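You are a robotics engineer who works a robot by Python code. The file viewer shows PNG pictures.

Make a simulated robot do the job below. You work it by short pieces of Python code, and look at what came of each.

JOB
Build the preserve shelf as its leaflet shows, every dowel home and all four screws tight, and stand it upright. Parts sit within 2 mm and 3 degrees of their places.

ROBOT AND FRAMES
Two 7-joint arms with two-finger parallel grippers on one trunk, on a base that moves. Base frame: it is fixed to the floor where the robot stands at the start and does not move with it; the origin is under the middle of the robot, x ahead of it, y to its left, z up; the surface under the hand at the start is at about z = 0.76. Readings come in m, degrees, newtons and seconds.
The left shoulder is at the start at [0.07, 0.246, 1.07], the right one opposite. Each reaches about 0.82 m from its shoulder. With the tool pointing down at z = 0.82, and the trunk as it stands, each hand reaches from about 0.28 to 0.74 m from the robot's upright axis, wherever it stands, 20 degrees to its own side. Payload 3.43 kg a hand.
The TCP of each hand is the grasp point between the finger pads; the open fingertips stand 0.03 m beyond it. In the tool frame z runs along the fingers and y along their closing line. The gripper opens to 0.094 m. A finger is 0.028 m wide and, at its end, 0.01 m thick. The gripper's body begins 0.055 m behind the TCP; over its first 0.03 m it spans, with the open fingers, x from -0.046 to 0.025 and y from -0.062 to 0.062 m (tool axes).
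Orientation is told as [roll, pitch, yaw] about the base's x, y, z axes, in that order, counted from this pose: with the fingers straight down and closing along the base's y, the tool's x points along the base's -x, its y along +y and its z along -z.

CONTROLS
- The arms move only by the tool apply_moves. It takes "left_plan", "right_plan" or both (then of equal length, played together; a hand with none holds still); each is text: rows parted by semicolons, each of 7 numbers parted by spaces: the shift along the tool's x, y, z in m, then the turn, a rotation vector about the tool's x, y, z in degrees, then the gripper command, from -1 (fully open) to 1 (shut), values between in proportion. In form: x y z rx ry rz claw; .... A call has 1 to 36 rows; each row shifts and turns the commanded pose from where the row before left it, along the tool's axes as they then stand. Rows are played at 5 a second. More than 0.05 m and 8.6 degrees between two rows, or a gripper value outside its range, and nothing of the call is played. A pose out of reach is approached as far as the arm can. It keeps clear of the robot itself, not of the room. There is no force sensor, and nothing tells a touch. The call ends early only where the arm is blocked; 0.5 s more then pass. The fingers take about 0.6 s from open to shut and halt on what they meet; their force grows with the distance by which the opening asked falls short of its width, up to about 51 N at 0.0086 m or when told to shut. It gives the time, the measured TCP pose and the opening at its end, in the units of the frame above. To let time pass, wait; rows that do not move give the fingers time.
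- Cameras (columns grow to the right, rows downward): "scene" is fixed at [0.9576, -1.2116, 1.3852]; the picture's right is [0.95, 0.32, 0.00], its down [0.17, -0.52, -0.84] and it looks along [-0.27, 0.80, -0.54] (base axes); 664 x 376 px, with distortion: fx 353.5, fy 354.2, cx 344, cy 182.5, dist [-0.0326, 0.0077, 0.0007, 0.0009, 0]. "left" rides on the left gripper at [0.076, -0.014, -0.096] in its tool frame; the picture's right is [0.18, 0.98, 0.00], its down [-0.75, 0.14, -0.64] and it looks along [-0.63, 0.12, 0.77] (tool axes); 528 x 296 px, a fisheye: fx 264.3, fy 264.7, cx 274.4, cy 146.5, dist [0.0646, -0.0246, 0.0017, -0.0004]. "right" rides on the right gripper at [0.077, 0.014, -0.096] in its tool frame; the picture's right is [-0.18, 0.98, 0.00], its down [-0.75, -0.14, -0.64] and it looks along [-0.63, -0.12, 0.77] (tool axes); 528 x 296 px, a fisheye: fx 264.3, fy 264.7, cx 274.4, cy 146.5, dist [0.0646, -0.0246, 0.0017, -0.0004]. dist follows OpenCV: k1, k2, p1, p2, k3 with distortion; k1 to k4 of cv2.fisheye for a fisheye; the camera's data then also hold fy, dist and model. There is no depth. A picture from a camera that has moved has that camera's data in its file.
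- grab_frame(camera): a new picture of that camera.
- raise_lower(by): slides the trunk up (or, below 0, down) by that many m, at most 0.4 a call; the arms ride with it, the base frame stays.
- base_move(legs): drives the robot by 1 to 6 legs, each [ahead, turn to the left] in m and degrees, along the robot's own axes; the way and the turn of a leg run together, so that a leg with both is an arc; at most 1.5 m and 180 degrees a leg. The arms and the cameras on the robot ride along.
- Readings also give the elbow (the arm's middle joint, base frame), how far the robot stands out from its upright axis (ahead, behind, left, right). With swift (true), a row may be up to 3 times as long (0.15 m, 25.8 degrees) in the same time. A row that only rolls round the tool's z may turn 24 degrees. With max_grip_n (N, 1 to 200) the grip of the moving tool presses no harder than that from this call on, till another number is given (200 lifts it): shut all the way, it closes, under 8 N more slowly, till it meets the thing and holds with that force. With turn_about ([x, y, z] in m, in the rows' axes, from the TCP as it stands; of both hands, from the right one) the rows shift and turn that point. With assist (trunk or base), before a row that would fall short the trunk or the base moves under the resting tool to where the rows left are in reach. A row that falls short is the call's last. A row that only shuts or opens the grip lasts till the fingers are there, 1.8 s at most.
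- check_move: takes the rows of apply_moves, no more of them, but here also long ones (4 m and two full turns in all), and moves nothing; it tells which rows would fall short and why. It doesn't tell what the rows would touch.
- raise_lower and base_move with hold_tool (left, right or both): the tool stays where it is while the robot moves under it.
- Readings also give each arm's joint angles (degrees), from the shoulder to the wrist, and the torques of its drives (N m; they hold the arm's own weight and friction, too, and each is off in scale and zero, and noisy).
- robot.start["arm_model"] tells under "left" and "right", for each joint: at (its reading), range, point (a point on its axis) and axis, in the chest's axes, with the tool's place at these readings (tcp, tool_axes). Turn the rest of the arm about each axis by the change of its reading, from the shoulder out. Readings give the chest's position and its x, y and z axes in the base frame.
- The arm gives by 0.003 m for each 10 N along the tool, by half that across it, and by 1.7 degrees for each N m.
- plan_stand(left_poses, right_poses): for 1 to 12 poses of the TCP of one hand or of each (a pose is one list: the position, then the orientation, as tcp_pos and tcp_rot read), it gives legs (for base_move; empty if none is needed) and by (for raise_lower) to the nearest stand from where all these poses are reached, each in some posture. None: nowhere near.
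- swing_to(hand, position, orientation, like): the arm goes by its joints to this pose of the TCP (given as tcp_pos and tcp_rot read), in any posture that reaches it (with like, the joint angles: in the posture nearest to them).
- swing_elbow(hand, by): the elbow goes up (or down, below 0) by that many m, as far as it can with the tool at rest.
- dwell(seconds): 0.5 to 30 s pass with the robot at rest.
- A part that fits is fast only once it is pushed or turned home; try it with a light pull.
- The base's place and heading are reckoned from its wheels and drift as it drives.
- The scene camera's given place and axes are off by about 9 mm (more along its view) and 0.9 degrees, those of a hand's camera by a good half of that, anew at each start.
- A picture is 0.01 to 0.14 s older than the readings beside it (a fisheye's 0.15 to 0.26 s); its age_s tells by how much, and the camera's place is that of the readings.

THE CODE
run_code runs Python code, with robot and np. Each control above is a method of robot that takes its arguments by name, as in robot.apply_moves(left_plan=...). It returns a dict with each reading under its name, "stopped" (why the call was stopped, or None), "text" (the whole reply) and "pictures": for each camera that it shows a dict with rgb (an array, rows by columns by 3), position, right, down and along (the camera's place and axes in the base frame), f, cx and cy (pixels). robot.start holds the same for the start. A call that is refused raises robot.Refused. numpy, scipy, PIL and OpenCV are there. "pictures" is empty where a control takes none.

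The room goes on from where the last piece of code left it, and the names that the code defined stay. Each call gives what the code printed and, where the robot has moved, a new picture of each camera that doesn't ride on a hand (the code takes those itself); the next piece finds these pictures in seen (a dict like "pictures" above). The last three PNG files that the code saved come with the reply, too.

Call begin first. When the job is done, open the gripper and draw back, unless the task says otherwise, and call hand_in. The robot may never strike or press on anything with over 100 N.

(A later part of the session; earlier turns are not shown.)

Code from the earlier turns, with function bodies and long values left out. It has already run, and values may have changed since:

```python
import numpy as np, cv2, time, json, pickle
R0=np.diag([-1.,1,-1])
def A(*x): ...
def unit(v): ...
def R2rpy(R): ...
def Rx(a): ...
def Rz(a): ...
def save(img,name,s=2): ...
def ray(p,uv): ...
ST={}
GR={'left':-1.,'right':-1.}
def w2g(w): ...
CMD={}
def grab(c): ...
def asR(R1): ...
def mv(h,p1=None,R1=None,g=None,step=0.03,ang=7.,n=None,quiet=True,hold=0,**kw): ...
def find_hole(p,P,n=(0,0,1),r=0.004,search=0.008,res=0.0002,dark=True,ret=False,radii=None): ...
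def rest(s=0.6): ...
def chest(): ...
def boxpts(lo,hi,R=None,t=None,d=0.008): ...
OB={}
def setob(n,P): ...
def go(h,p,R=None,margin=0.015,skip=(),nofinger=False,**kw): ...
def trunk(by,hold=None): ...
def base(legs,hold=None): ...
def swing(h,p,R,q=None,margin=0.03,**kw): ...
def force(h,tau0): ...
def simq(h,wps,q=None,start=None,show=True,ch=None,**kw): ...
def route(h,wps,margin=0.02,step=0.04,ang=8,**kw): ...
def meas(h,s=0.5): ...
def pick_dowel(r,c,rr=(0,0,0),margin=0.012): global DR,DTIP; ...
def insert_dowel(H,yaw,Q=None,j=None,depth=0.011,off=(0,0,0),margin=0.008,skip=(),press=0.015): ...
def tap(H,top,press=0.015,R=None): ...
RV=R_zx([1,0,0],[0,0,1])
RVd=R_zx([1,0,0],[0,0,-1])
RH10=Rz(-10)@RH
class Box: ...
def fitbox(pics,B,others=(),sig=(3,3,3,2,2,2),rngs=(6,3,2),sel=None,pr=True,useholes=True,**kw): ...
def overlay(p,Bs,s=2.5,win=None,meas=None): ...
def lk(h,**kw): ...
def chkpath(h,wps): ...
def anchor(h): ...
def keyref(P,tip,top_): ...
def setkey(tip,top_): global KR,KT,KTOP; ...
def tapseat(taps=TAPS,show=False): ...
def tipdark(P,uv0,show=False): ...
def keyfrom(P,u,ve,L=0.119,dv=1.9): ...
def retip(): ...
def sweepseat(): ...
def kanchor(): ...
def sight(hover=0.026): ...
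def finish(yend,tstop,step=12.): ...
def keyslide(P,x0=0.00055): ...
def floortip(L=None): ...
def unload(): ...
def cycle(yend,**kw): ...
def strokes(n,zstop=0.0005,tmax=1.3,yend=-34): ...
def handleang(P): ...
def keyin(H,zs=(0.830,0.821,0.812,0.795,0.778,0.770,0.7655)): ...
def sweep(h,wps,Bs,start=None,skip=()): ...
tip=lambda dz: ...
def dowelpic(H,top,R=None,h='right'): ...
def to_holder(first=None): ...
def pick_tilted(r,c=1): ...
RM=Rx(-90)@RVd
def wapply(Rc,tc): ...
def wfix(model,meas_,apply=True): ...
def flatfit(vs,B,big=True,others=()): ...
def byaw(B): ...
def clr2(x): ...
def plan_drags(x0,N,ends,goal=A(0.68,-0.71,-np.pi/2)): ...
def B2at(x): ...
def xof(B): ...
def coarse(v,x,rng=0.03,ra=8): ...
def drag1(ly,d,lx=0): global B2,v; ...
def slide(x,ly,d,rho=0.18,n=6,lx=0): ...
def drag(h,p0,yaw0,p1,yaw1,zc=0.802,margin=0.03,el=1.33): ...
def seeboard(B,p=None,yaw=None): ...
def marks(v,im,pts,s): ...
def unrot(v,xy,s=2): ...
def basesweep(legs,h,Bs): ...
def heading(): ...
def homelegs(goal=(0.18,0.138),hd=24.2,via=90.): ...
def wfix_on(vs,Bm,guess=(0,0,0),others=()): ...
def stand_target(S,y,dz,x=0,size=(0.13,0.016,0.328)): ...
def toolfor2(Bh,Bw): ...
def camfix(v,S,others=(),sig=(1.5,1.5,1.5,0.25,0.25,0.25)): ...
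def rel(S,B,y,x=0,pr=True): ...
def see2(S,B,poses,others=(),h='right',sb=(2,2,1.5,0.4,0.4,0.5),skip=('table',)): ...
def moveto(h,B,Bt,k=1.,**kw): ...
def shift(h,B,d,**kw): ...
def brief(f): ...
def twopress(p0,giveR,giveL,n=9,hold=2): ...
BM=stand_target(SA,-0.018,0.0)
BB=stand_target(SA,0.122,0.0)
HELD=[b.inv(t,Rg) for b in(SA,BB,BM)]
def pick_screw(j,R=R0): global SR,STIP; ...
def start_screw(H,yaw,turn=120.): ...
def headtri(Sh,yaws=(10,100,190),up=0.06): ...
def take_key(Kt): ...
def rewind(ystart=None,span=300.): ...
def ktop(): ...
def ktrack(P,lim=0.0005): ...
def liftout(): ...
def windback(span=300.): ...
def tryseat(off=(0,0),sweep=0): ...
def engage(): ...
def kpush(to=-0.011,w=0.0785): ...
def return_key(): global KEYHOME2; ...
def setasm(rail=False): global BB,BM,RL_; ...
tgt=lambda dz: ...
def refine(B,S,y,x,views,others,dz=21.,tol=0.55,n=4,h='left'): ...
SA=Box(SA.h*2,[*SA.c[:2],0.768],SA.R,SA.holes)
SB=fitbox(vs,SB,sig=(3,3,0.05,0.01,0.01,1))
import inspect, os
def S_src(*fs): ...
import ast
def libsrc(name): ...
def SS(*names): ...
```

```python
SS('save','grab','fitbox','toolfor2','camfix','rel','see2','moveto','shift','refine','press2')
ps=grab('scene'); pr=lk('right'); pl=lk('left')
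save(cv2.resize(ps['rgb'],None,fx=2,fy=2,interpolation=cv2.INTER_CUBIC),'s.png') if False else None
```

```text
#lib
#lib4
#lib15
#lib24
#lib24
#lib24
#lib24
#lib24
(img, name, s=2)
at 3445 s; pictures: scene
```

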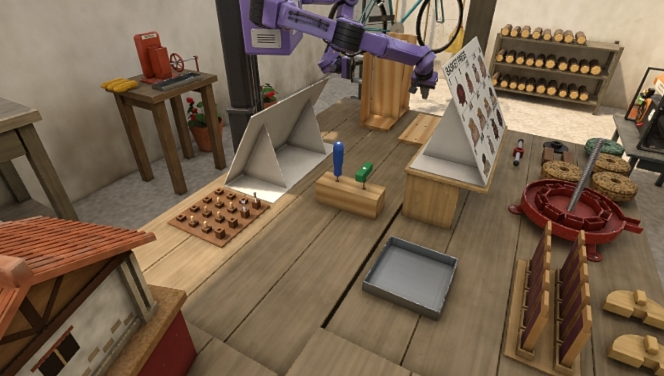

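```python
save(overlay(pr,[SB,SA,BB,BM,RL_],s=2),'a.png',1); save(overlay(pl,[SB,SA,BB,BM,RL_],s=2),'b.png',1)
print(SB,SA,CMD['right'][0],CMD['left'][0],ST['right_joint angles'],ST['left_joint angles'],chest())
for k in ['post','bench','sideB','asm','table','leaflet']: print(k,OB[k].data.min(0),OB[k].data.max(0))
print(np.round(R2rpy(RVd)),np.round(R2rpy(RM)),np.round(R2rpy(RH10)),np.round(R2rpy(RV)),np.round(RVd,2),np.round(RH10,2),HELD)
```

```text
Box c=[826.9 323.8 768.8] mm R=[-0.   -0.   -0.29] Box c=[630.9 384.7 768. ] mm R=[ 0.   -0.   -0.08] [0.7999 0.3506 0.9202] [0.4799 0.4501 0.9401] [78.6, 23.4, 80.5, 60.2, -55.8, -50.6, -27.4] [92.3, 35.8, 17.2, 126.6, -93.0, 115.0, 13.3] (array([0.178 , 0.14  , 1.2342]), array([[ 0.9125, -0.409 ,  0.0001],
       [ 0.409 ,  0.9125,  0.0001],
       [-0.0002, -0.    ,  1.    ]]))
post [0.87 0.55 0.6 ] [0.99  0.665 1.6  ]
bench [ 0.915 -0.285  0.76 ] [1.1  0.18 1.2 ]
sideB [0.7602 0.1732 0.76  ] [0.8919 0.4739 0.776 ]
asm [0.5657 0.2346 0.76  ] [0.6961 0.5348 1.104 ]
table [ 0.336 -0.805  0.72 ] [1.2   0.543 0.76 ]
leaflet [ 0.383 -0.395  0.76 ] [0.575 0.025 1.035]
[  0. -90.   0.] [-90.  -0.  90.] [  90.    0. -100.] [180.  90.   0.] [[ 0. -0.  1.]
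 [ 0.  1.  0.]
 [-1.  0.  0.]] [[ 0.17  0.    0.98]
 [ 0.98  0.   -0.17]
 [ 0.    1.    0.  ]] [Box c=[132.7  17.8  16.6] mm R=[  0. -90.   0.], Box c=[-39.3 139.8  16.6] mm R=[  0. -90.   0.], Box c=[-39.3  -0.2  16.6] mm R=[  0. -90.   0.]]
at 3445 s; pictures: a.png, b.png
```

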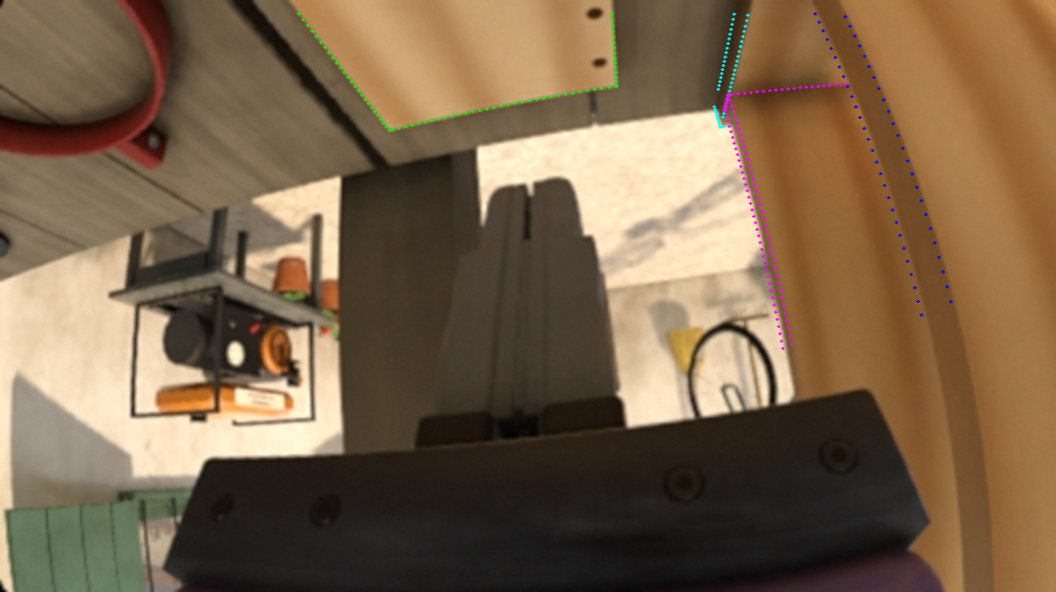

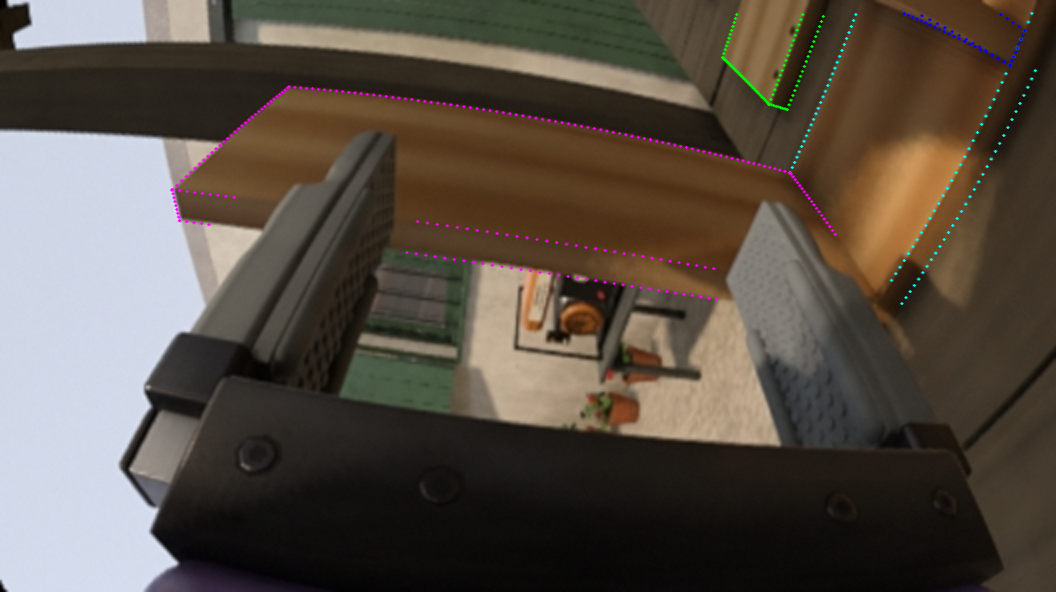

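```python
for tilt,yaw in [(12,90),(18,90),(14,70),(14,110),(20,60)]:
    Rd=Rx(tilt)@Rz(yaw)@R0
    for cx in (0.796,0.81):
        tipp=A(cx,0.324,0.772); f_=lambda d: tipp+d-Rd@A(0,0,0.030)
        b=simq('right',[(f_(A(0,0,0.06)),Rd),(f_(A(0,0,0)),Rd),(f_(A(-0.053,0,0)),Rd),(f_(A(-0.053,0,0.05)),Rd)],show=False,skip=('table','sideB'))
        print(tilt,yaw,cx,b)
g0=GR['right']; GR['right']=-1
for tilt in (20,30):
    Rp=Rx(tilt)@Rz(90)@R0
    f_=lambda y,z=0.766: A(0.775,y,z)-Rp@A(0,0,0.030)
    print(tilt,simq('right',[(f_(0.2,0.88),Rp),(f_(0.155,0.82),Rp),(f_(0.155),Rp),(f_(0.36),Rp)],show=True,skip=('table','sideB')))
GR['right']=g0
```

```text
12 90 0.796 ((0.008, 'body/asm', 0, 1.0), 0.0001, np.float64(28.58800333837152))
12 90 0.81 ((0.012, 'body/asm', 0, 1.0), 0.0001, np.float64(16.067393094694346))
18 90 0.796 ((0.019, 'body/asm', 0, 1.0), 0, np.float64(34.49819651572438))
18 90 0.81 ((0.022, 'body/asm', 0, 1.0), 0.0001, np.float64(29.881354740298576))
14 70 0.796 ((0.004, 'body/asm', 0, 1.0), 0.0001, np.float64(30.450280842349553))
14 70 0.81 ((0.015, 'body/asm', 0, 1.0), 0.0001, np.float64(22.77004348054266))
14 110 0.796 ((0.024, 'body/asm', 0, 0.33), 0.0001, np.float64(30.97877534015163))
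14 110 0.81 ((0.029, 'body/asm', 0, 1.0), 0.0001, np.float64(22.702595289022327))
20 60 0.796 ((0.014, 'body/asm', 0, 0.33), 0, np.float64(35.689953969259555))
20 60 0.81 ((0.025, 'body/asm', 0, 1.0), 0.0001, np.float64(32.35634981008718))
[0.775 0.19  0.908] (0.042, 'finger/asm', 0, 0.14) 0.0 [ 88.  47.  69.  88. -64. -58. -15.]  el [ 0.62 -0.14  1.22]
[0.775 0.145 0.848] (0.073, 'finger/bench', 0, 0.5) 0.0 [ 81.  51.  68.  86. -67. -51. -23.]  el [ 0.61 -0.16  1.19]
[0.775 0.145 0.794] (0.073, 'finger/asm', 0, 1.0) 0.0 [ 74.  46.  68.  78. -67. -46. -29.]  el [ 0.61 -0.14  1.16]
[0.775 0.35  0.794] (0.013, 'finger/asm', 0, 1.0) 0.0 [ 70.   7.  74.  38. -60. -54. -26.]  el [0.59 0.05 1.13]
20 ((0.013, 'finger/asm', 0, 1.0), 0, np.float64(29.857325774653567))
[0.775 0.185 0.906] (0.042, 'finger/asm', 0, 0.14) 0.0 [ 82.  53.  74.  90. -62. -49. -26.]  el [ 0.61 -0.17  1.2 ]
[0.775 0.14  0.846] (0.073, 'finger/bench', 0, 0.5) 0.0 [ 74.  56.  75.  86. -61. -44. -38.]  el [ 0.6  -0.19  1.18]
[0.775 0.14  0.792] (0.06, 'elbow/leaflet', 0, 1.0) 0.0 [ 67.  51.  76.  78. -59. -40. -45.]  el [ 0.6  -0.17  1.15]
[0.775 0.345 0.792] (0.017, 'finger/asm', 0, 1.0) 0.0001 [ 67.  14.  77.  46. -58. -44. -36.]  el [0.6  0.01 1.12]
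30 ((0.017, 'finger/asm', 0, 1.0), 0.0001, np.float64(37.10639150938019))
at 3445 s; pictures: none, as the robot has not moved
```

```python
Rd=Rx(18)@Rz(100)@R0
tipp=A(0.818,0.324,0.776); fT=lambda dx,dz: tipp+[dx,0,dz]-Rd@A(0,0,0.030)
print(simq('right',[(fT(0,0.06),Rd),(fT(0,0),Rd),(fT(-0.053,0),Rd),(fT(-0.053,0.05),Rd)],show=True,skip=('table','sideB')))
go('right',fT(0,0.06),Rd); anchor('right')
go('right',fT(0,0.008),step=0.015,skip=('table','sideB')); rest(0.5); tau=A(ST['right_joint torques'])
for dz in (0.003,0,-0.002):
    mv('right',fT(0,dz),step=0.003); t,_=meas('right'); print(dz,np.round((t-CMD['right'][0])*1e3,1),np.round(force('right',tau),1))
v=lk('right',free=False); save(overlay(v,[SB,SA,BB,BM,RL_],s=2),'a.png',1)
```

```text
[0.818 0.315 0.865] (0.052, 'body/asm', 0, 0.33) 0.0 [ 77.  15.  76.  45. -57. -64. -33.]  el [0.62 0.02 1.16]
[0.818 0.315 0.805] (0.04, 'elbow/leaflet', 0, 1.0) 0.0001 [ 69.   6.  78.  27. -56. -62. -44.]  el [0.59 0.05 1.12]
[0.765 0.315 0.805] (0.031, 'body/asm', 0, 1.0) 0.0001 [ 74.  17.  70.  55. -65. -53. -28.]  el [0.61 0.   1.15]
[0.765 0.315 0.855] (0.031, 'body/asm', 0, 1.0) 0.0 [ 80.  21.  70.  64. -64. -56. -22.]  el [ 0.62 -0.01  1.18]
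((0.031, 'body/asm', 0, 1.0), 0.0001, np.float64(24.79677942053097))
0.003 [-0.1  0.3  2.2] [-1.8 -0.9  5.4]
0 [-0.2  0.3  5.2] [-1.5 -1.1 10.2]
right at [0.8176 0.3151 0.8089] [ -3.3 -17.8 100.6] err mm [-0.4  0.4  6.4] deg [ 0.1 -0.1  0. ] w 0.0005
-0.002 [-0.2  0.4  7.1] [-2.3 -2.6 15.7]
at 3453 s; pictures: scene, a.png
```

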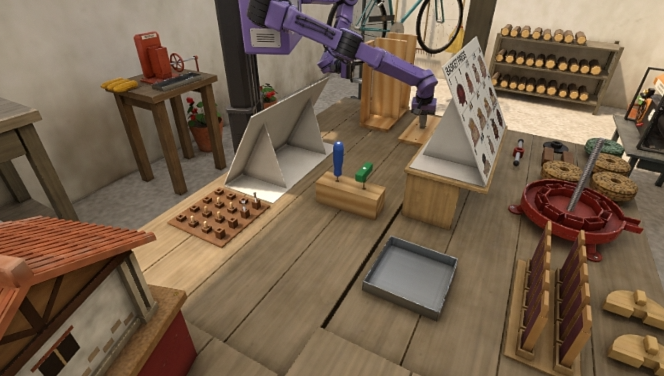

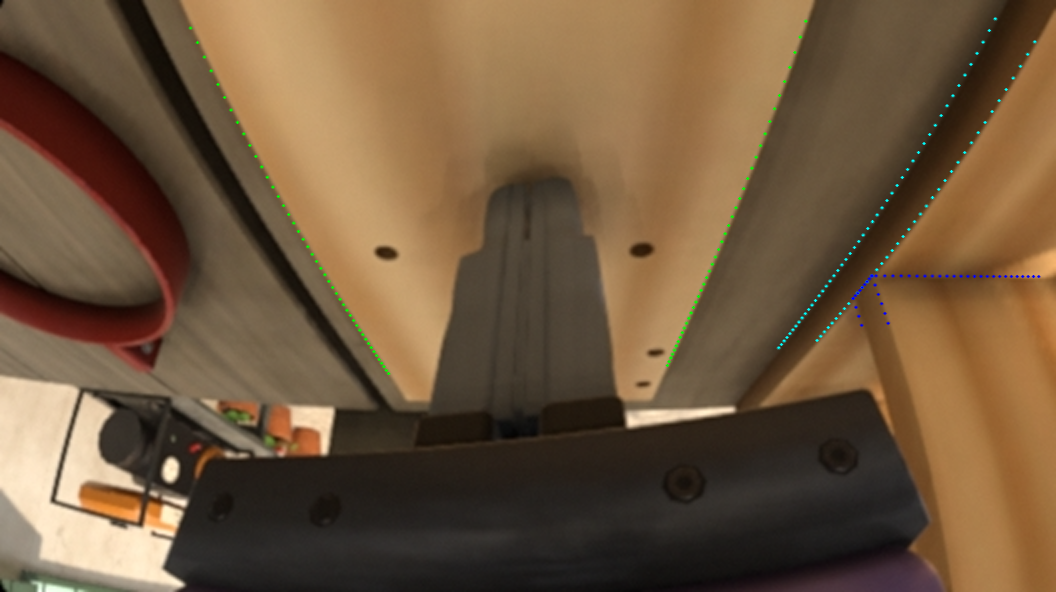

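```python
mv('right',fT(0,0.0005),step=0.003)
go('right',fT(-0.054,0.0005),step=0.007,skip=('table','sideB')); meas('right')
mv('right',fT(-0.054,0.012),step=0.004); mv('right',fT(-0.054,0.05))
go('right',(0.785,0.22,0.93),Rx(22)@Rz(90)@R0,skip=('sideB',)); v=lk('right')
SBp=Box(SB.h*2,SB.c+[-0.051,0,0],SB.R,SB.holes)
SBn=flatfit([v],SBp,True,others=[SA,BB,BM,RL_]); save(overlay(v,[SBn,SA,BB,BM,RL_],s=2),'a.png',1)
```

```text
right at [0.7682 0.3164 0.8087] [ -3.7 -17.9 100.6] err mm [4.2 1.6 3.7] deg [ 0.3 -0.4 -0.1] w 0.0004
Box c=[773.1 294.3 768.8] mm R=[ -0.    -0.   -12.32] n 89
at 3460 s; pictures: scene, a.png
```

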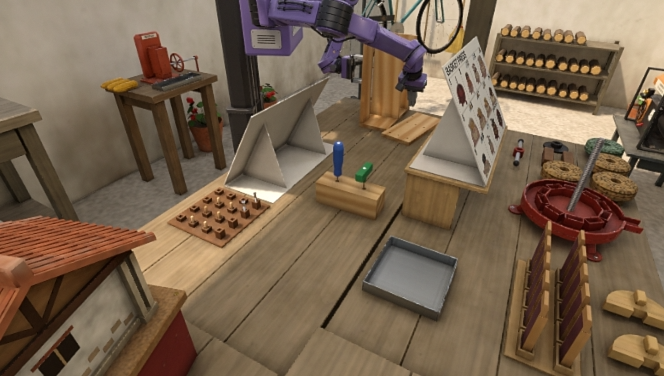

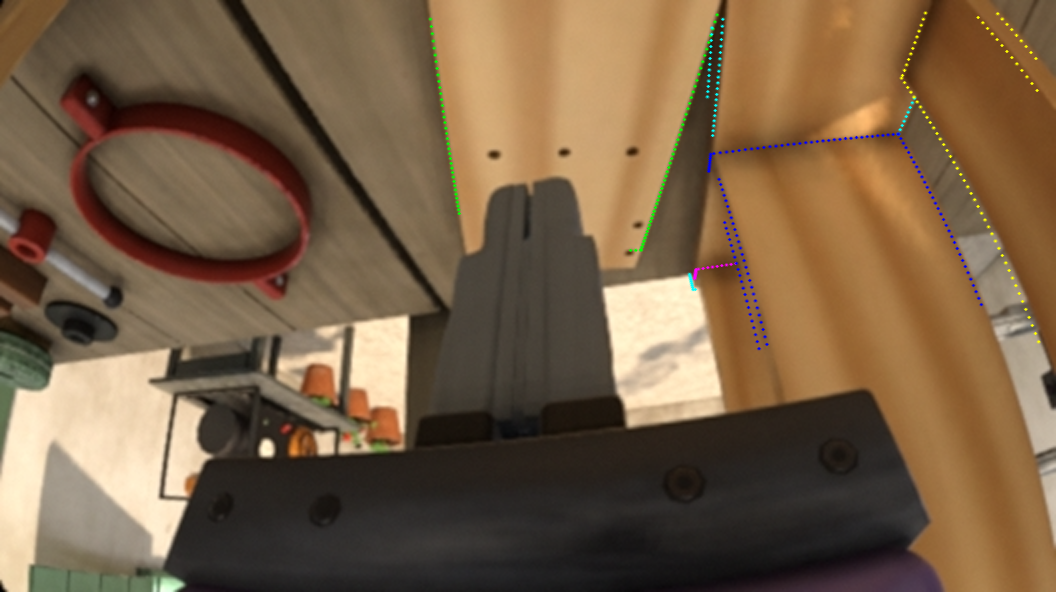

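```python
SBp=Box(SB.h*2,SBn.w([0,0.027,0]),SBn.R,SB.holes)
go('right',(0.79,0.15,0.95),Rx(8)@Rz(90)@R0); v2=lk('right')
SBn=fitbox([v,v2],SBp,[SA,BB,BM,RL_],sig=(10,10,0.02,0.005,0.005,4),rngs=(8,4,2)); print(SBn)
SAn=fitbox([v,v2],SA,[SBn,BB,BM,RL_],sig=(3,3,0.02,0.005,0.005,2),rngs=(4,2),useholes=False); print(SAn)
save(overlay(v,[SBn,SA,BB,BM,RL_],s=2),'a.png',1); save(overlay(v2,[SBn,SA,BB,BM,RL_],s=2),'b.png',1)
```

```text
fit dx [-0.27  0.33 -0.   -0.   -0.   -0.17] sd [0.06 0.07 0.02 0.01 0.01 0.03] n 251 holes 9 med 0.25
Box c=[778.6 321.  768.8] mm R=[ -0.    -0.   -12.49]
fit dx [-1.4  -0.24 -0.    0.    0.   -0.1 ] sd [0.13 0.11 0.02 0.01 0.01 0.08] n 125 holes 0 med 0.14
Box c=[629.5 384.5 768. ] mm R=[ 0.   -0.   -0.19]
at 3462 s; pictures: scene, a.png, b.png
```

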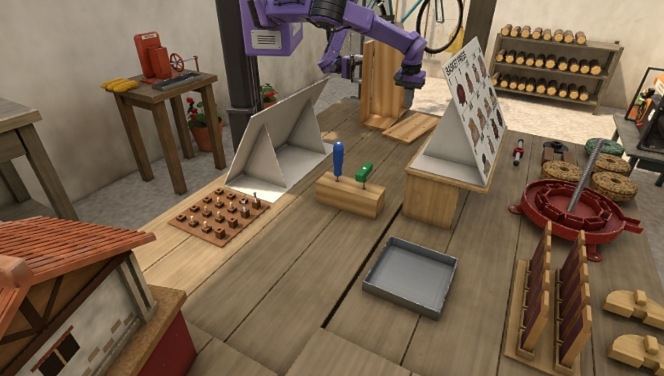

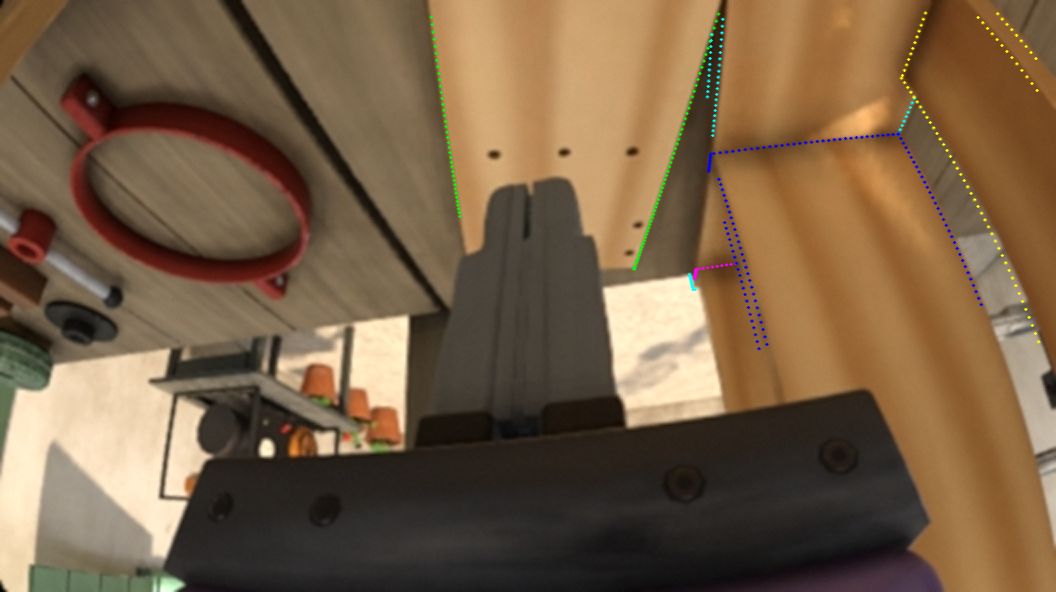

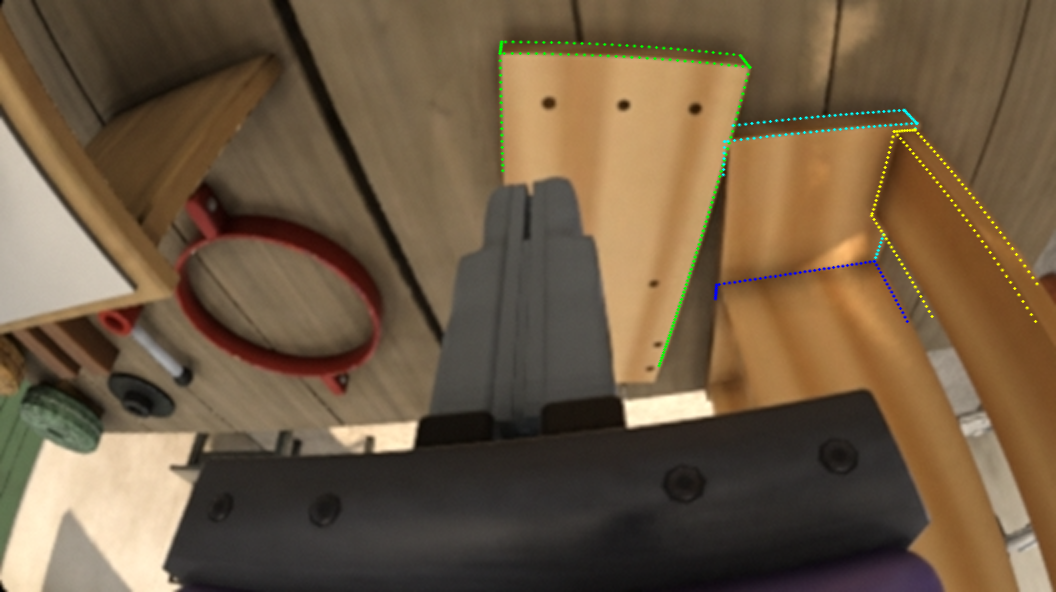

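```python
SB=SBn; setob('sideB',SB.pts())
def tdrag(pc,d,Rd,dyaw=0,press=0.0045,margin=0.015):
    "drag with the shut tips; pc = contact point (lower fingertip edge)"
    f0=lambda p,R,dz: A(p[0],p[1],0.776+dz)-R@A(0.009,0,0.030)+[0,0,0.002]
    R1_=Rz(dyaw)@Rd; p1=A(pc)[:2]+A(d)
    b=simq('right',[(f0(pc,Rd,0.06),Rd),(f0(pc,Rd,0),Rd),(f0(p1,R1_,0),R1_)],show=False,skip=('table','sideB')); print(b); assert b[0][0]>margin and b[1]<1e-3
    go('right',f0(pc,Rd,0.06),Rd); anchor('right'); go('right',f0(pc,Rd,0.006),step=0.015,skip=('table','sideB')); rest(0.5); tau=A(ST['right_joint torques'])
    mv('right',f0(pc,Rd,-press),step=0.003); t,_=meas('right'); print('give',np.round((t-CMD['right'][0])*1e3,1),np.round(force('right',tau),1))
    go('right',f0(p1,R1_,-press),R1_,step=0.006,ang=2,skip=('table','sideB')); t,_=meas('right'); print('end',np.round((t-CMD['right'][0])*1e3,1),np.round(force('right',tau),1))
    mv('right',f0(p1,R1_,0.008),step=0.004); mv('right',f0(p1,R1_,0.05))
def seeB(guess,p=(0.79,0.15,0.95),R=Rx(8)@Rz(90)@R0,rngs=(14,8,4,2)):
    go('right',p,R); v=lk('right'); B=fitbox([v],guess,[SA,BB,BM,RL_],sig=(10,10,0.02,0.005,0.005,4),rngs=rngs); print(B)
    save(overlay(v,[B,SA,BB,BM,RL_],s=2),'a.png',1); return B,v
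tdrag(SB.w([0,-0.135,0]),(0.024,0.0),Rx(10)@Rz(90)@R0,dyaw=6)
SBn,v=seeB(SB.moved([12,0,0,0,0,5]))
```

```text
((0.051, 'finger/asm', 0, 1.0), 0, np.float64(55.53548070086223))
give [ 0.5 -0.7  3.7] [-1.4 -2.8  8.7]
end [-1.4 -0.3  3.9] [-3.1 -0.9  6.9]
fit dx [-9.68  0.37 -0.    0.   -0.   -4.13] sd [0.06 0.07 0.02 0.01 0.01 0.04] n 155 holes 5 med 0.09
Box c=[780.9 321.4 768.8] mm R=[ -0.    -0.   -11.62]
at 3473 s; pictures: scene, a.png
```

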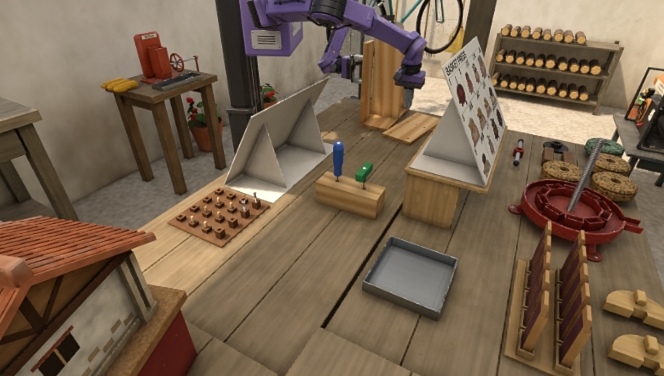

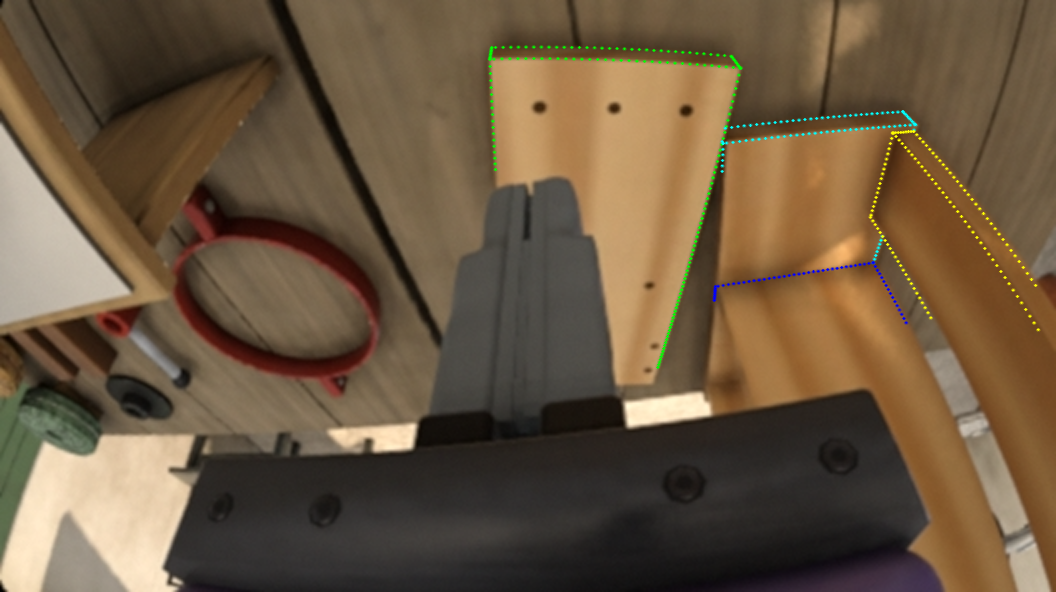

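```python
SB=SBn; setob('sideB',SB.pts())
def vdrag(pc,d,yaw=90,dyaw=0,zc=0.802):
    R_a=Rz(yaw)@R0; R_b=Rz(yaw+dyaw)@R0; p0=A(pc[0],pc[1],zc); p1=p0+[d[0],d[1],0]
    b=simq('right',[(p0+[0,0,0.06],R_a),(p0,R_a),(p1,R_b)],show=False,skip=('table','sideB')); print(b); assert b[0][0]>0.015 and b[1]<1e-3
    go('right',p0+[0,0,0.06],R_a); anchor('right'); go('right',p0+[0,0,0.01],step=0.015,skip=('table','sideB')); rest(0.5); tau=A(ST['right_joint torques'])
    mv('right',p0,step=0.003); t,_=meas('right'); print('give',np.round((t-CMD['right'][0])*1e3,1),np.round(force('right',tau),1))
    go('right',p1,R_b,step=0.006,ang=2,skip=('table','sideB')); t,_=meas('right'); print('end',np.round((t-CMD['right'][0])*1e3,1),np.round(force('right',tau),1))
    mv('right',p1+[0,0,0.012],step=0.004); mv('right',p1+[0,0,0.06])
vdrag(SB.w([0,-0.135,0]),(0.022,0.0),dyaw=5)
SBn,v=seeB(SB.moved([9,0,0,0,0,4]))
```

```text
((0.058, 'finger/asm', 0, 1.0), 0, np.float64(48.40220033080128))
right at [0.7535 0.1887 0.807 ] [-0.2  0.  90.1] err mm [-0.3 -0.4  5. ] deg [ 0.  -0.2  0.1] w 0.0004
give [0.2 0.1 4.7] [ 1.1 -0.9  9.6]
end [-2.1  0.7  4.6] [-4.5 -0.7  9.8]
fit dx [-0.15  2.28 -0.    0.   -0.   -0.57] sd [0.07 0.07 0.02 0.01 0.01 0.04] n 159 holes 3 med 0.08
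Box c=[789.8 323.6 768.8] mm R=[-0.   -0.   -8.19]
at 3484 s; pictures: scene, a.png
```

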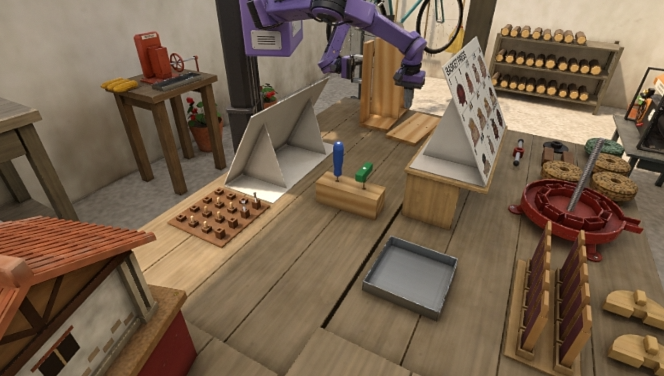

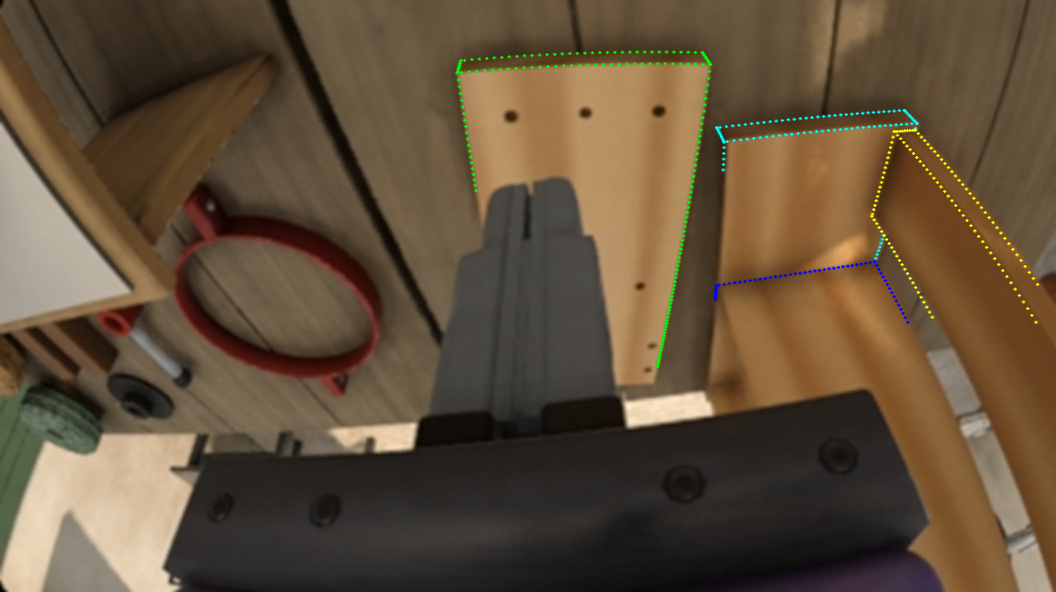

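```python
SB=SBn; setob('sideB',SB.pts())
SS('ray','tri','plane_view')
def az(p,uv):
    d=ray(p,A(uv)); d=d[1] if isinstance(d,tuple) else d
    return p['position'][:2],unit(np.ravel(d)[:2])
for nm,p,uvs in [('pr',pr,[(170,120),(226,100),(239,100)]),('pl',pl,[(60,22),(60,66),(250,33),(250,60)])]:
    for uv in uvs:
        o,d=az(p,uv); print(nm,uv,np.round(o,3),np.round(d,3),'at Y=.55: X=%.3f'%(o[0]+d[0]*(0.55-o[1])/d[1]),'at X=.87: Y=%.3f'%(o[1]+d[1]*(0.87-o[0])/d[0]),'at Y=.67: X=%.3f'%(o[0]+d[0]*(0.67-o[1])/d[1]))
```

```text
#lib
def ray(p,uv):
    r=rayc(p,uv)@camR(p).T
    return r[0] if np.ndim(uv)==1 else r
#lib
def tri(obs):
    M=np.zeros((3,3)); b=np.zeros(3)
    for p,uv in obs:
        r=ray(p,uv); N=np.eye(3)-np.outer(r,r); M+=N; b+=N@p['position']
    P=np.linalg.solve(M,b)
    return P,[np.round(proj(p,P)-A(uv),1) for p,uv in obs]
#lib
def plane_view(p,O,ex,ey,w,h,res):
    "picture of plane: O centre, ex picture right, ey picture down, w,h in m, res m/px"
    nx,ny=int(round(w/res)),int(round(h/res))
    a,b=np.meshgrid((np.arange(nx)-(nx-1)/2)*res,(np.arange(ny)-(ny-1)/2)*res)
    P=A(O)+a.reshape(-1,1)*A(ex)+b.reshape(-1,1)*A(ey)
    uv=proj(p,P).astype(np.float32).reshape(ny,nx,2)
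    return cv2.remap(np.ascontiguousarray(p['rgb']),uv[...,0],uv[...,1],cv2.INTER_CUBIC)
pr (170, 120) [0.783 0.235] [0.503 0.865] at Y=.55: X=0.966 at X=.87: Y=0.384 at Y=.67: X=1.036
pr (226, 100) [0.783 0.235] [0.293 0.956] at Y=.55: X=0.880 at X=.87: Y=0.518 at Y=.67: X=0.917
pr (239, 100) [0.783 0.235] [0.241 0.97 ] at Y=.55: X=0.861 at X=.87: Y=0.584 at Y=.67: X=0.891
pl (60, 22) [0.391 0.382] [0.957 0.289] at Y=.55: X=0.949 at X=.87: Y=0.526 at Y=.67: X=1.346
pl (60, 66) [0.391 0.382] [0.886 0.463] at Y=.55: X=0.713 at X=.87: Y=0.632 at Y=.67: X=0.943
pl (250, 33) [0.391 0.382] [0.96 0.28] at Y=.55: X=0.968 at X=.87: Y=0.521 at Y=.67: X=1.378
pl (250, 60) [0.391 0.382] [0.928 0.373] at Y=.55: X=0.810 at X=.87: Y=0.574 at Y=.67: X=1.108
at 3484 s; pictures: none, as the robot has not moved
```

```python
setob('post',boxpts(A(0.878,0.55,0.6),A(0.975,0.648,1.6),np.eye(3),np.zeros(3)))
Rp=Rx(25)@Rz(90)@R0
fP=lambda y,z=0.768,x=0.773: A(x,y,z)-Rp@A(0,0,0.030)
print(SB.w([[0.065,-0.15,0],[-0.065,-0.15,0]]))
go('right',fP(0.145,0.84),Rp,g=-1); anchor('right'); go('right',fP(0.145),step=0.015,skip=('table','sideB')); t,_=meas('right'); print(np.round((t-CMD['right'][0])*1e3,1))
v=lk('right'); save(overlay(v,[SB,SA,BB,BM,RL_],s=2),'b.png',1)
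go('right',fP(0.245),step=0.008,skip=('table','sideB')); t,_=meas('right'); print(np.round((t-CMD['right'][0])*1e3,1))
v=lk('right',free=False)
SBn=fitbox([v],SB.moved([-8,87,0,0,0,4]),[SA,BB,BM,RL_],sig=(10,10,0.02,0.005,0.005,4),rngs=(14,8,4,2)); print(SBn)
save(overlay(v,[SBn,SA,BB,BM,RL_],s=2),'a.png',1)
```

```text
[[0.8328 0.1659 0.7688]
 [0.7041 0.1844 0.7688]]
[ 1.1  1.2 -0.8]
[-0.7  0.1  1.4]
fit dx [11.52 -3.42  0.   -0.   -0.    5.41] sd [0.17 0.1  0.02 0.   0.   0.09] n 87 holes 2 med 0.10
Box c=[793.3 407.2 768.8] mm R=[-0.   -0.    1.22]
at 3493 s; pictures: scene, b.png, a.png
```

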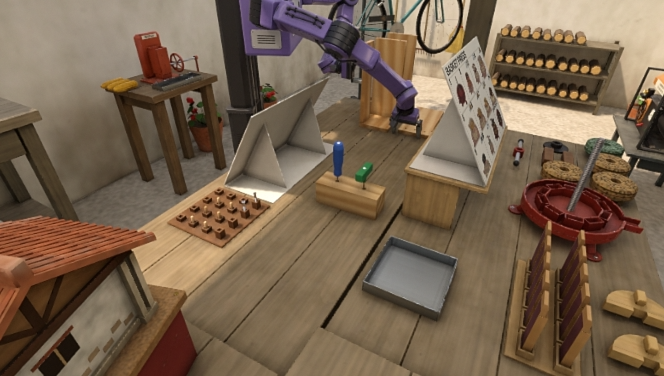

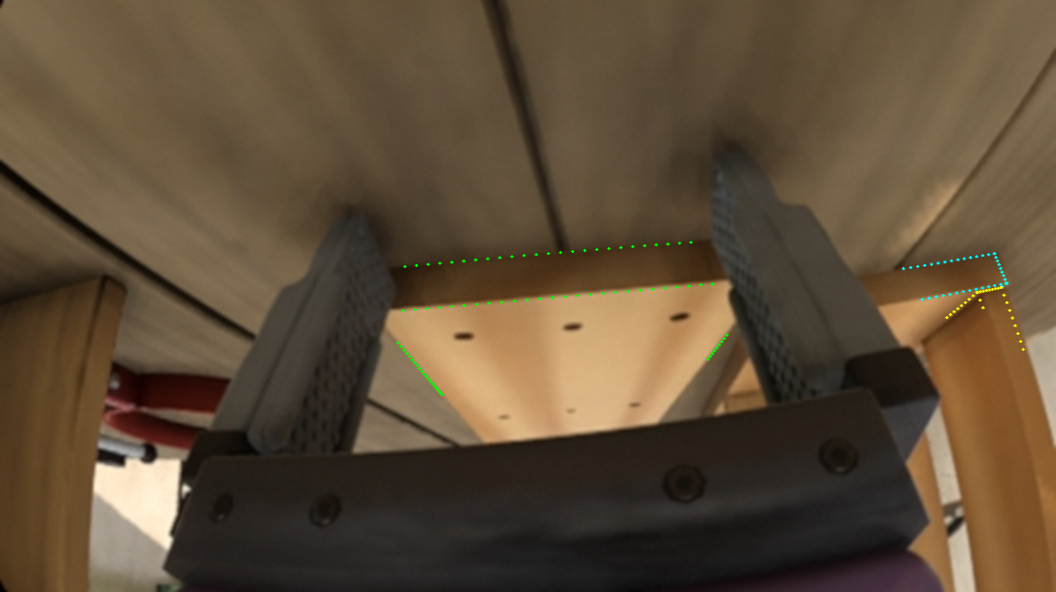

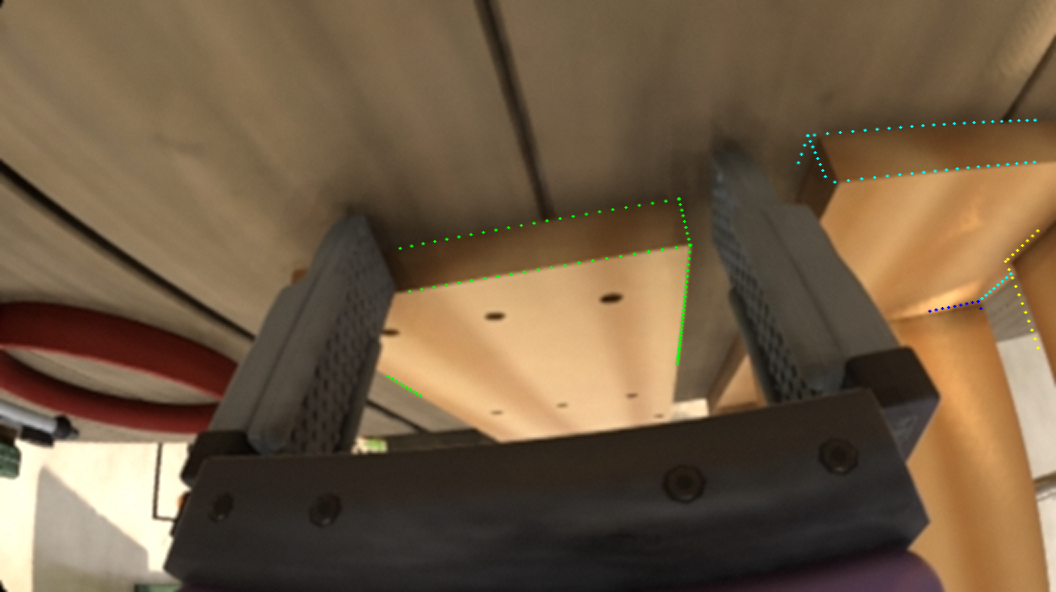

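```python
SB=SBn; setob('sideB',SB.pts())
Rp2=Rz(2.5)@Rp
fP2=lambda y,x,z=0.768: A(x,y,z)-Rp2@A(0,0,0.030)
print(simq('right',[(fP2(0.236,0.775),Rp2),(fP2(0.236,0.797),Rp2),(fP2(0.352,0.792),Rp2)],skip=('table','sideB')))
go('right',fP2(0.236,0.775),Rp2,skip=('table','sideB'),margin=0.008); go('right',fP2(0.236,0.797),skip=('table','sideB'),step=0.012,margin=0.008)
go('right',fP2(0.31,0.794),skip=('table','sideB'),step=0.007); meas('right')
v=lk('right',free=False)
SBn=fitbox([v],SB.moved([-2,63,0,0,0,1]),[SA,BB,BM,RL_],sig=(10,10,0.02,0.005,0.005,4),rngs=(14,8,4,2)); print(SBn)
save(overlay(v,[SBn,SA,BB,BM,RL_],s=2),'a.png',1)
pl=lk('left'); save(overlay(pl,[SBn,SA,BB,BM,RL_],s=2),'b.png',1)
```

```text
[0.776 0.223 0.795] (0.019, 'finger/asm', 0, 1.0) 0.0 [ 79.  33.  60.  69. -53. -39. -39.]  el [ 0.62 -0.08  1.17]
[0.798 0.223 0.795] (0.041, 'finger/asm', 0, 1.0) 0.0 [ 76.  31.  63.  62. -49. -43. -43.]  el [ 0.62 -0.07  1.16]
[0.793 0.339 0.795] (0.035, 'finger/asm', 0, 1.0) 0.0001 [ 71.   8.  67.  35. -44. -50. -41.]  el [0.6  0.04 1.13]
((0.019, 'finger/asm', 0, 1.0), 0.0001, np.float64(30.930989159813524))
fit dx [-0.96  0.52 -0.28  0.    0.    0.48] sd [0.16 0.16 0.08 0.01 0.01 0.09] n 75 holes 3 med 0.08
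Box c=[790.4 470.7 768.5] mm R=[-0.  -0.   2.7]
at 3499 s; pictures: scene, a.png, b.png
```

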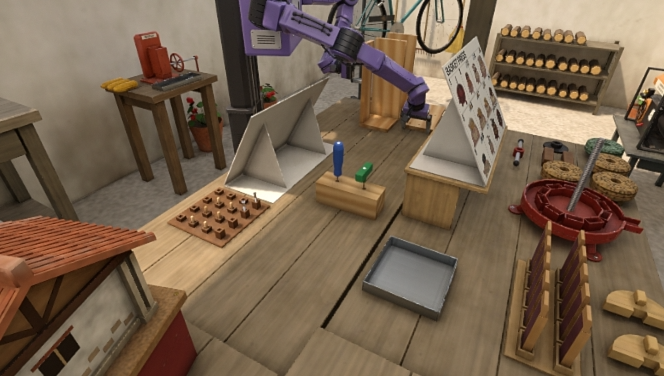

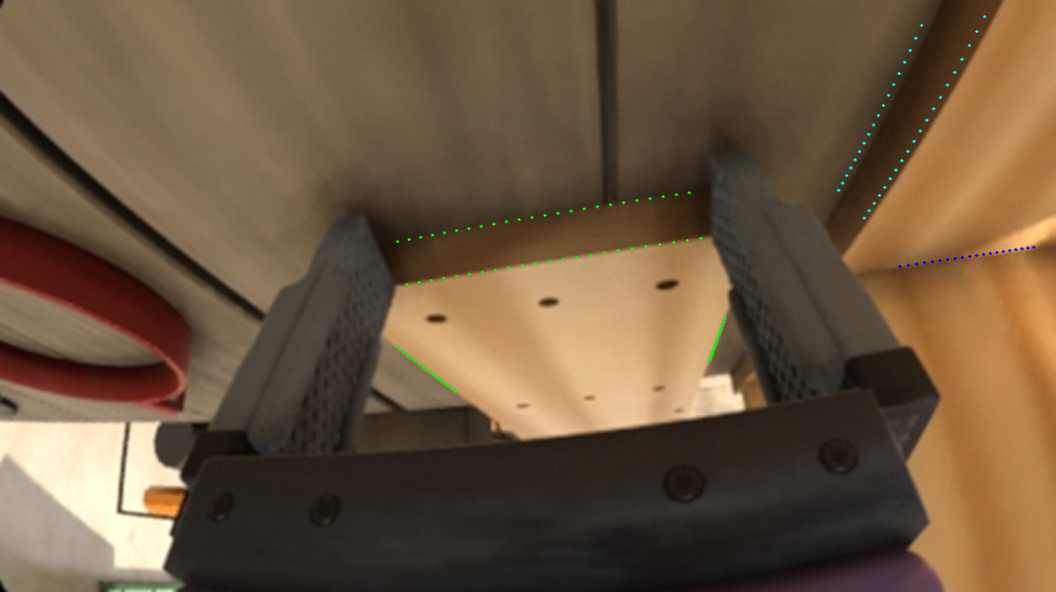

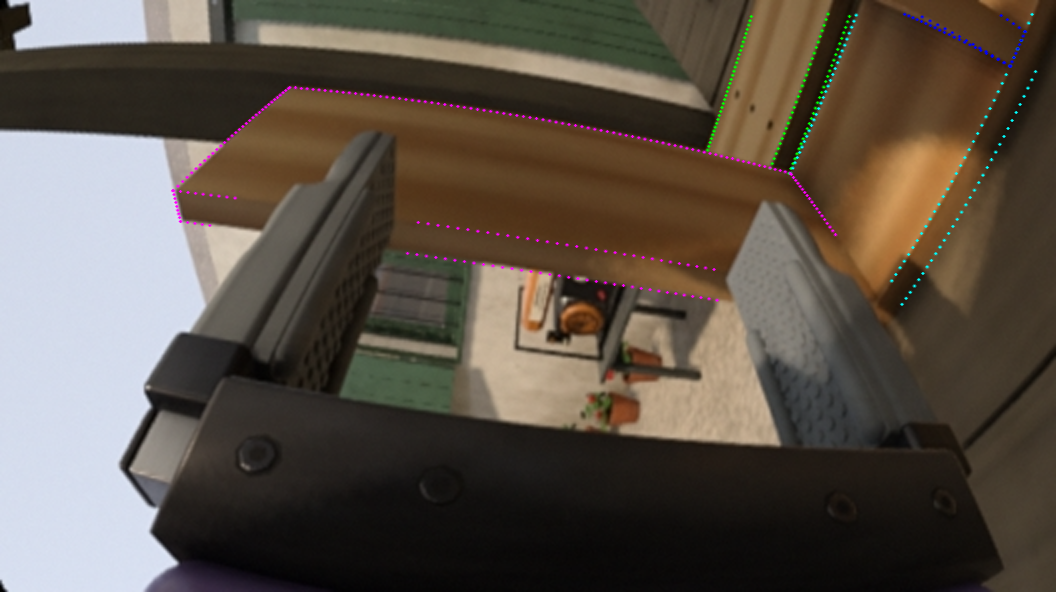

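```python
SB=SBn
go('right',fP2(0.347,0.7924),skip=('table','sideB'),step=0.005); meas('right')
go('right',fP2(0.325,0.7934),skip=('table','sideB'),step=0.01); go('right',fP2(0.32,0.795,0.86),skip=('table','sideB'))
v=lk('right')
SBn=fitbox([v],SB.moved([-1.7,37,0,0,0,0]),[SA,BB,BM,RL_],sig=(10,10,0.02,0.005,0.005,4),rngs=(8,4,2)); print(SBn)
SB=SBn; setob('sideB',SB.pts())
save(overlay(v,[SBn,SA,BB,BM,RL_],s=2),'a.png',1)
print(ST['right_joint angles'],ST['left_joint angles'])
```

```text
fit dx [-1.04  0.4  -0.47 -0.   -0.    0.14] sd [0.05 0.12 0.1  0.01 0.   0.03] n 251 holes 5 med 0.10
Box c=[787.6 508.1 768. ] mm R=[-0.   -0.    2.84]
[86.7, 23.1, 62.8, 62.7, -47.5, -50.3, -28.6] [92.6, 35.9, 17.1, 126.9, -92.9, 114.9, 13.3]
at 3505 s; pictures: scene, a.png
```

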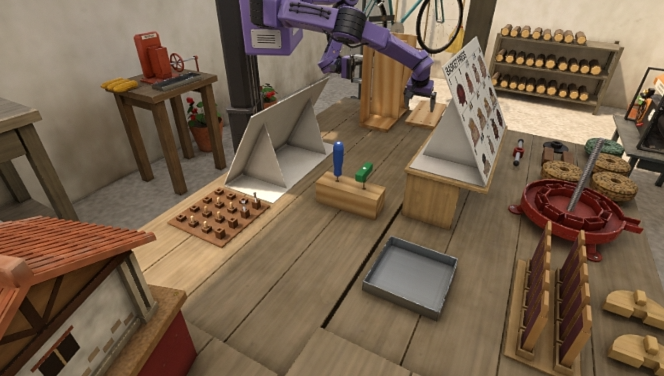

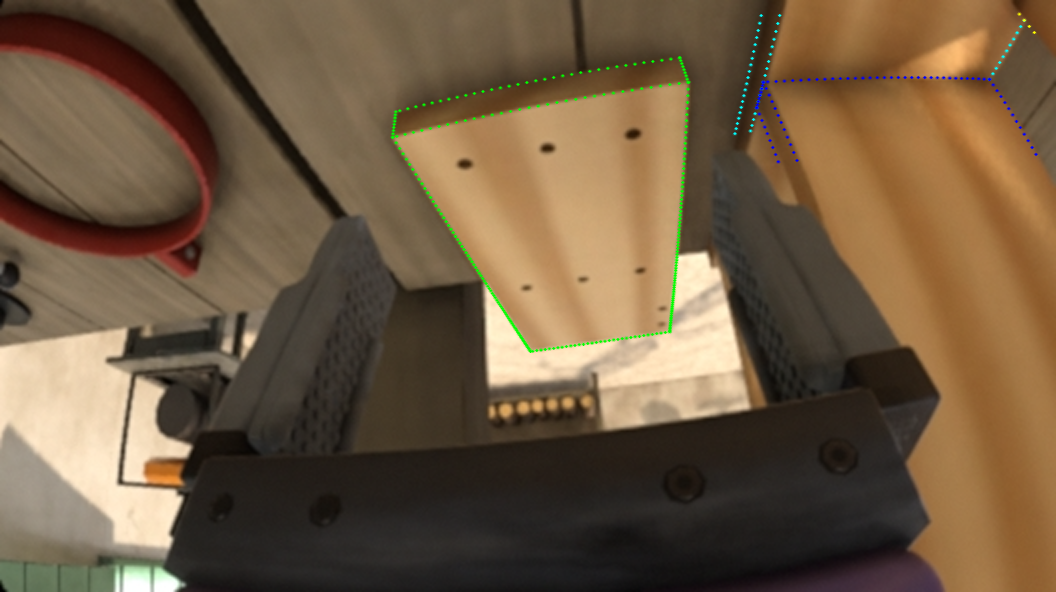

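```python
wp=[((0.80,0.16,0.96),Rx(10)@Rz(80)@R0),((0.79,0.0,1.04),(0,0,45)),((0.77,-0.1,1.075),(0,0,25))]
print(simq('right',wp)); route('right',wp); 
SAt=Box(SA.h*2,A(0.61,0.253,0.768),np.eye(3),SA.holes)
gp=SA.w([-0.017,-0.018,0.132]); gt=SAt.w([-0.017,-0.018,0.132])
GR['left']=w2g(0.06)
wl=[(A(0.49,0.40,0.91),RVd),(gp-[0.10,0,0],RVd),(gp,RVd),(gp+[0,0,0.006],RVd)]
print(simq('left',wl)); print(chkpath('left',wl+[(gt+[0,0,0.006],RVd),(gt-[0.09,0,0],RVd)]))
print(simq('left',wl+[(gt+[0,0,0.006],RVd),(gt-[0.09,0,0],RVd)],skip=('asm',)))
```

```text
[0.8  0.16 0.96] (0.063, 'finger/bench', 0, 0.71) 0.0 [108.  41.  50.  85. -49. -65.  -6.]  el [ 0.62 -0.12  1.29]
[0.79 0.   1.04] (0.078, 'finger/bench', 0, 0.12) 0.0 [135.  60.  33.  99. -47. -85.  29.]  el [ 0.56 -0.22  1.33]
[ 0.77  -0.1    1.075] (0.098, 'body/bench', 0, 0.2) 0.0001 [ 160.   81.   20.  104.  -49. -106.   50.]  el [ 0.5  -0.3   1.27]
((0.063, 'finger/bench', 0, 0.71), 0.0001, np.float64(9.932143301735323))
[0.49 0.4  0.91] (0.046, 'finger/asm', 0, 1.0) 0.0 [ 81.  30.  27. 122. -91. 117. -84.]  el [0.31 0.62 1.16]
[0.514 0.367 0.9  ] (0.029, 'finger/asm', 0, 1.0) 0.0 [ 77.  24.  32. 117. -86. 117. -86.]  el [0.33 0.59 1.15]
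[0.614 0.367 0.9  ] (0.006, 'body/asm', 0, 1.0) 0.0 [ 82.  16.  37. 103. -68. 102. -71.]  el [0.37 0.56 1.17]
[0.614 0.367 0.906] (0.006, 'body/asm', 0, 1.0) 0.0001 [ 82.  17.  37. 104. -68. 101. -72.]  el [0.37 0.57 1.17]
((0.006, 'body/asm', 0, 1.0), 0.0001, np.float64(22.21356295691095))
every row is in reach
[0.49 0.4  0.91] (0.048, 'cam/table', 0, 1.0) 0.0 [ 81.  30.  27. 122. -91. 117. -84.]  el [0.31 0.62 1.16]
[0.514 0.367 0.9  ] (0.038, 'cam/table', 0, 1.0) 0.0 [ 77.  24.  32. 117. -86. 117. -86.]  el [0.33 0.59 1.15]
[0.614 0.367 0.9  ] (0.038, 'cam/table', 0, 0.25) 0.0 [ 82.  16.  37. 103. -68. 102. -71.]  el [0.37 0.56 1.17]
[0.614 0.367 0.906] (0.044, 'cam/table', 0, 1.0) 0.0001 [ 82.  17.  37. 104. -68. 101. -72.]  el [0.37 0.57 1.17]
[0.593 0.235 0.906] (0.044, 'cam/table', 0, 0.17) 0.0 [ 72.   1.  45. 100. -67. 113. -90.]  el [0.39 0.49 1.12]
[0.503 0.235 0.9  ] (0.038, 'cam/table', 0, 1.0) 0.0 [  68.    3.   40.  111.  -86.  133. -105.]  el [0.38 0.5  1.1 ]
((0.038, 'cam/table', 0, 1.0), 0.0001, np.float64(22.21356295691095))
at 3510 s; pictures: scene
```

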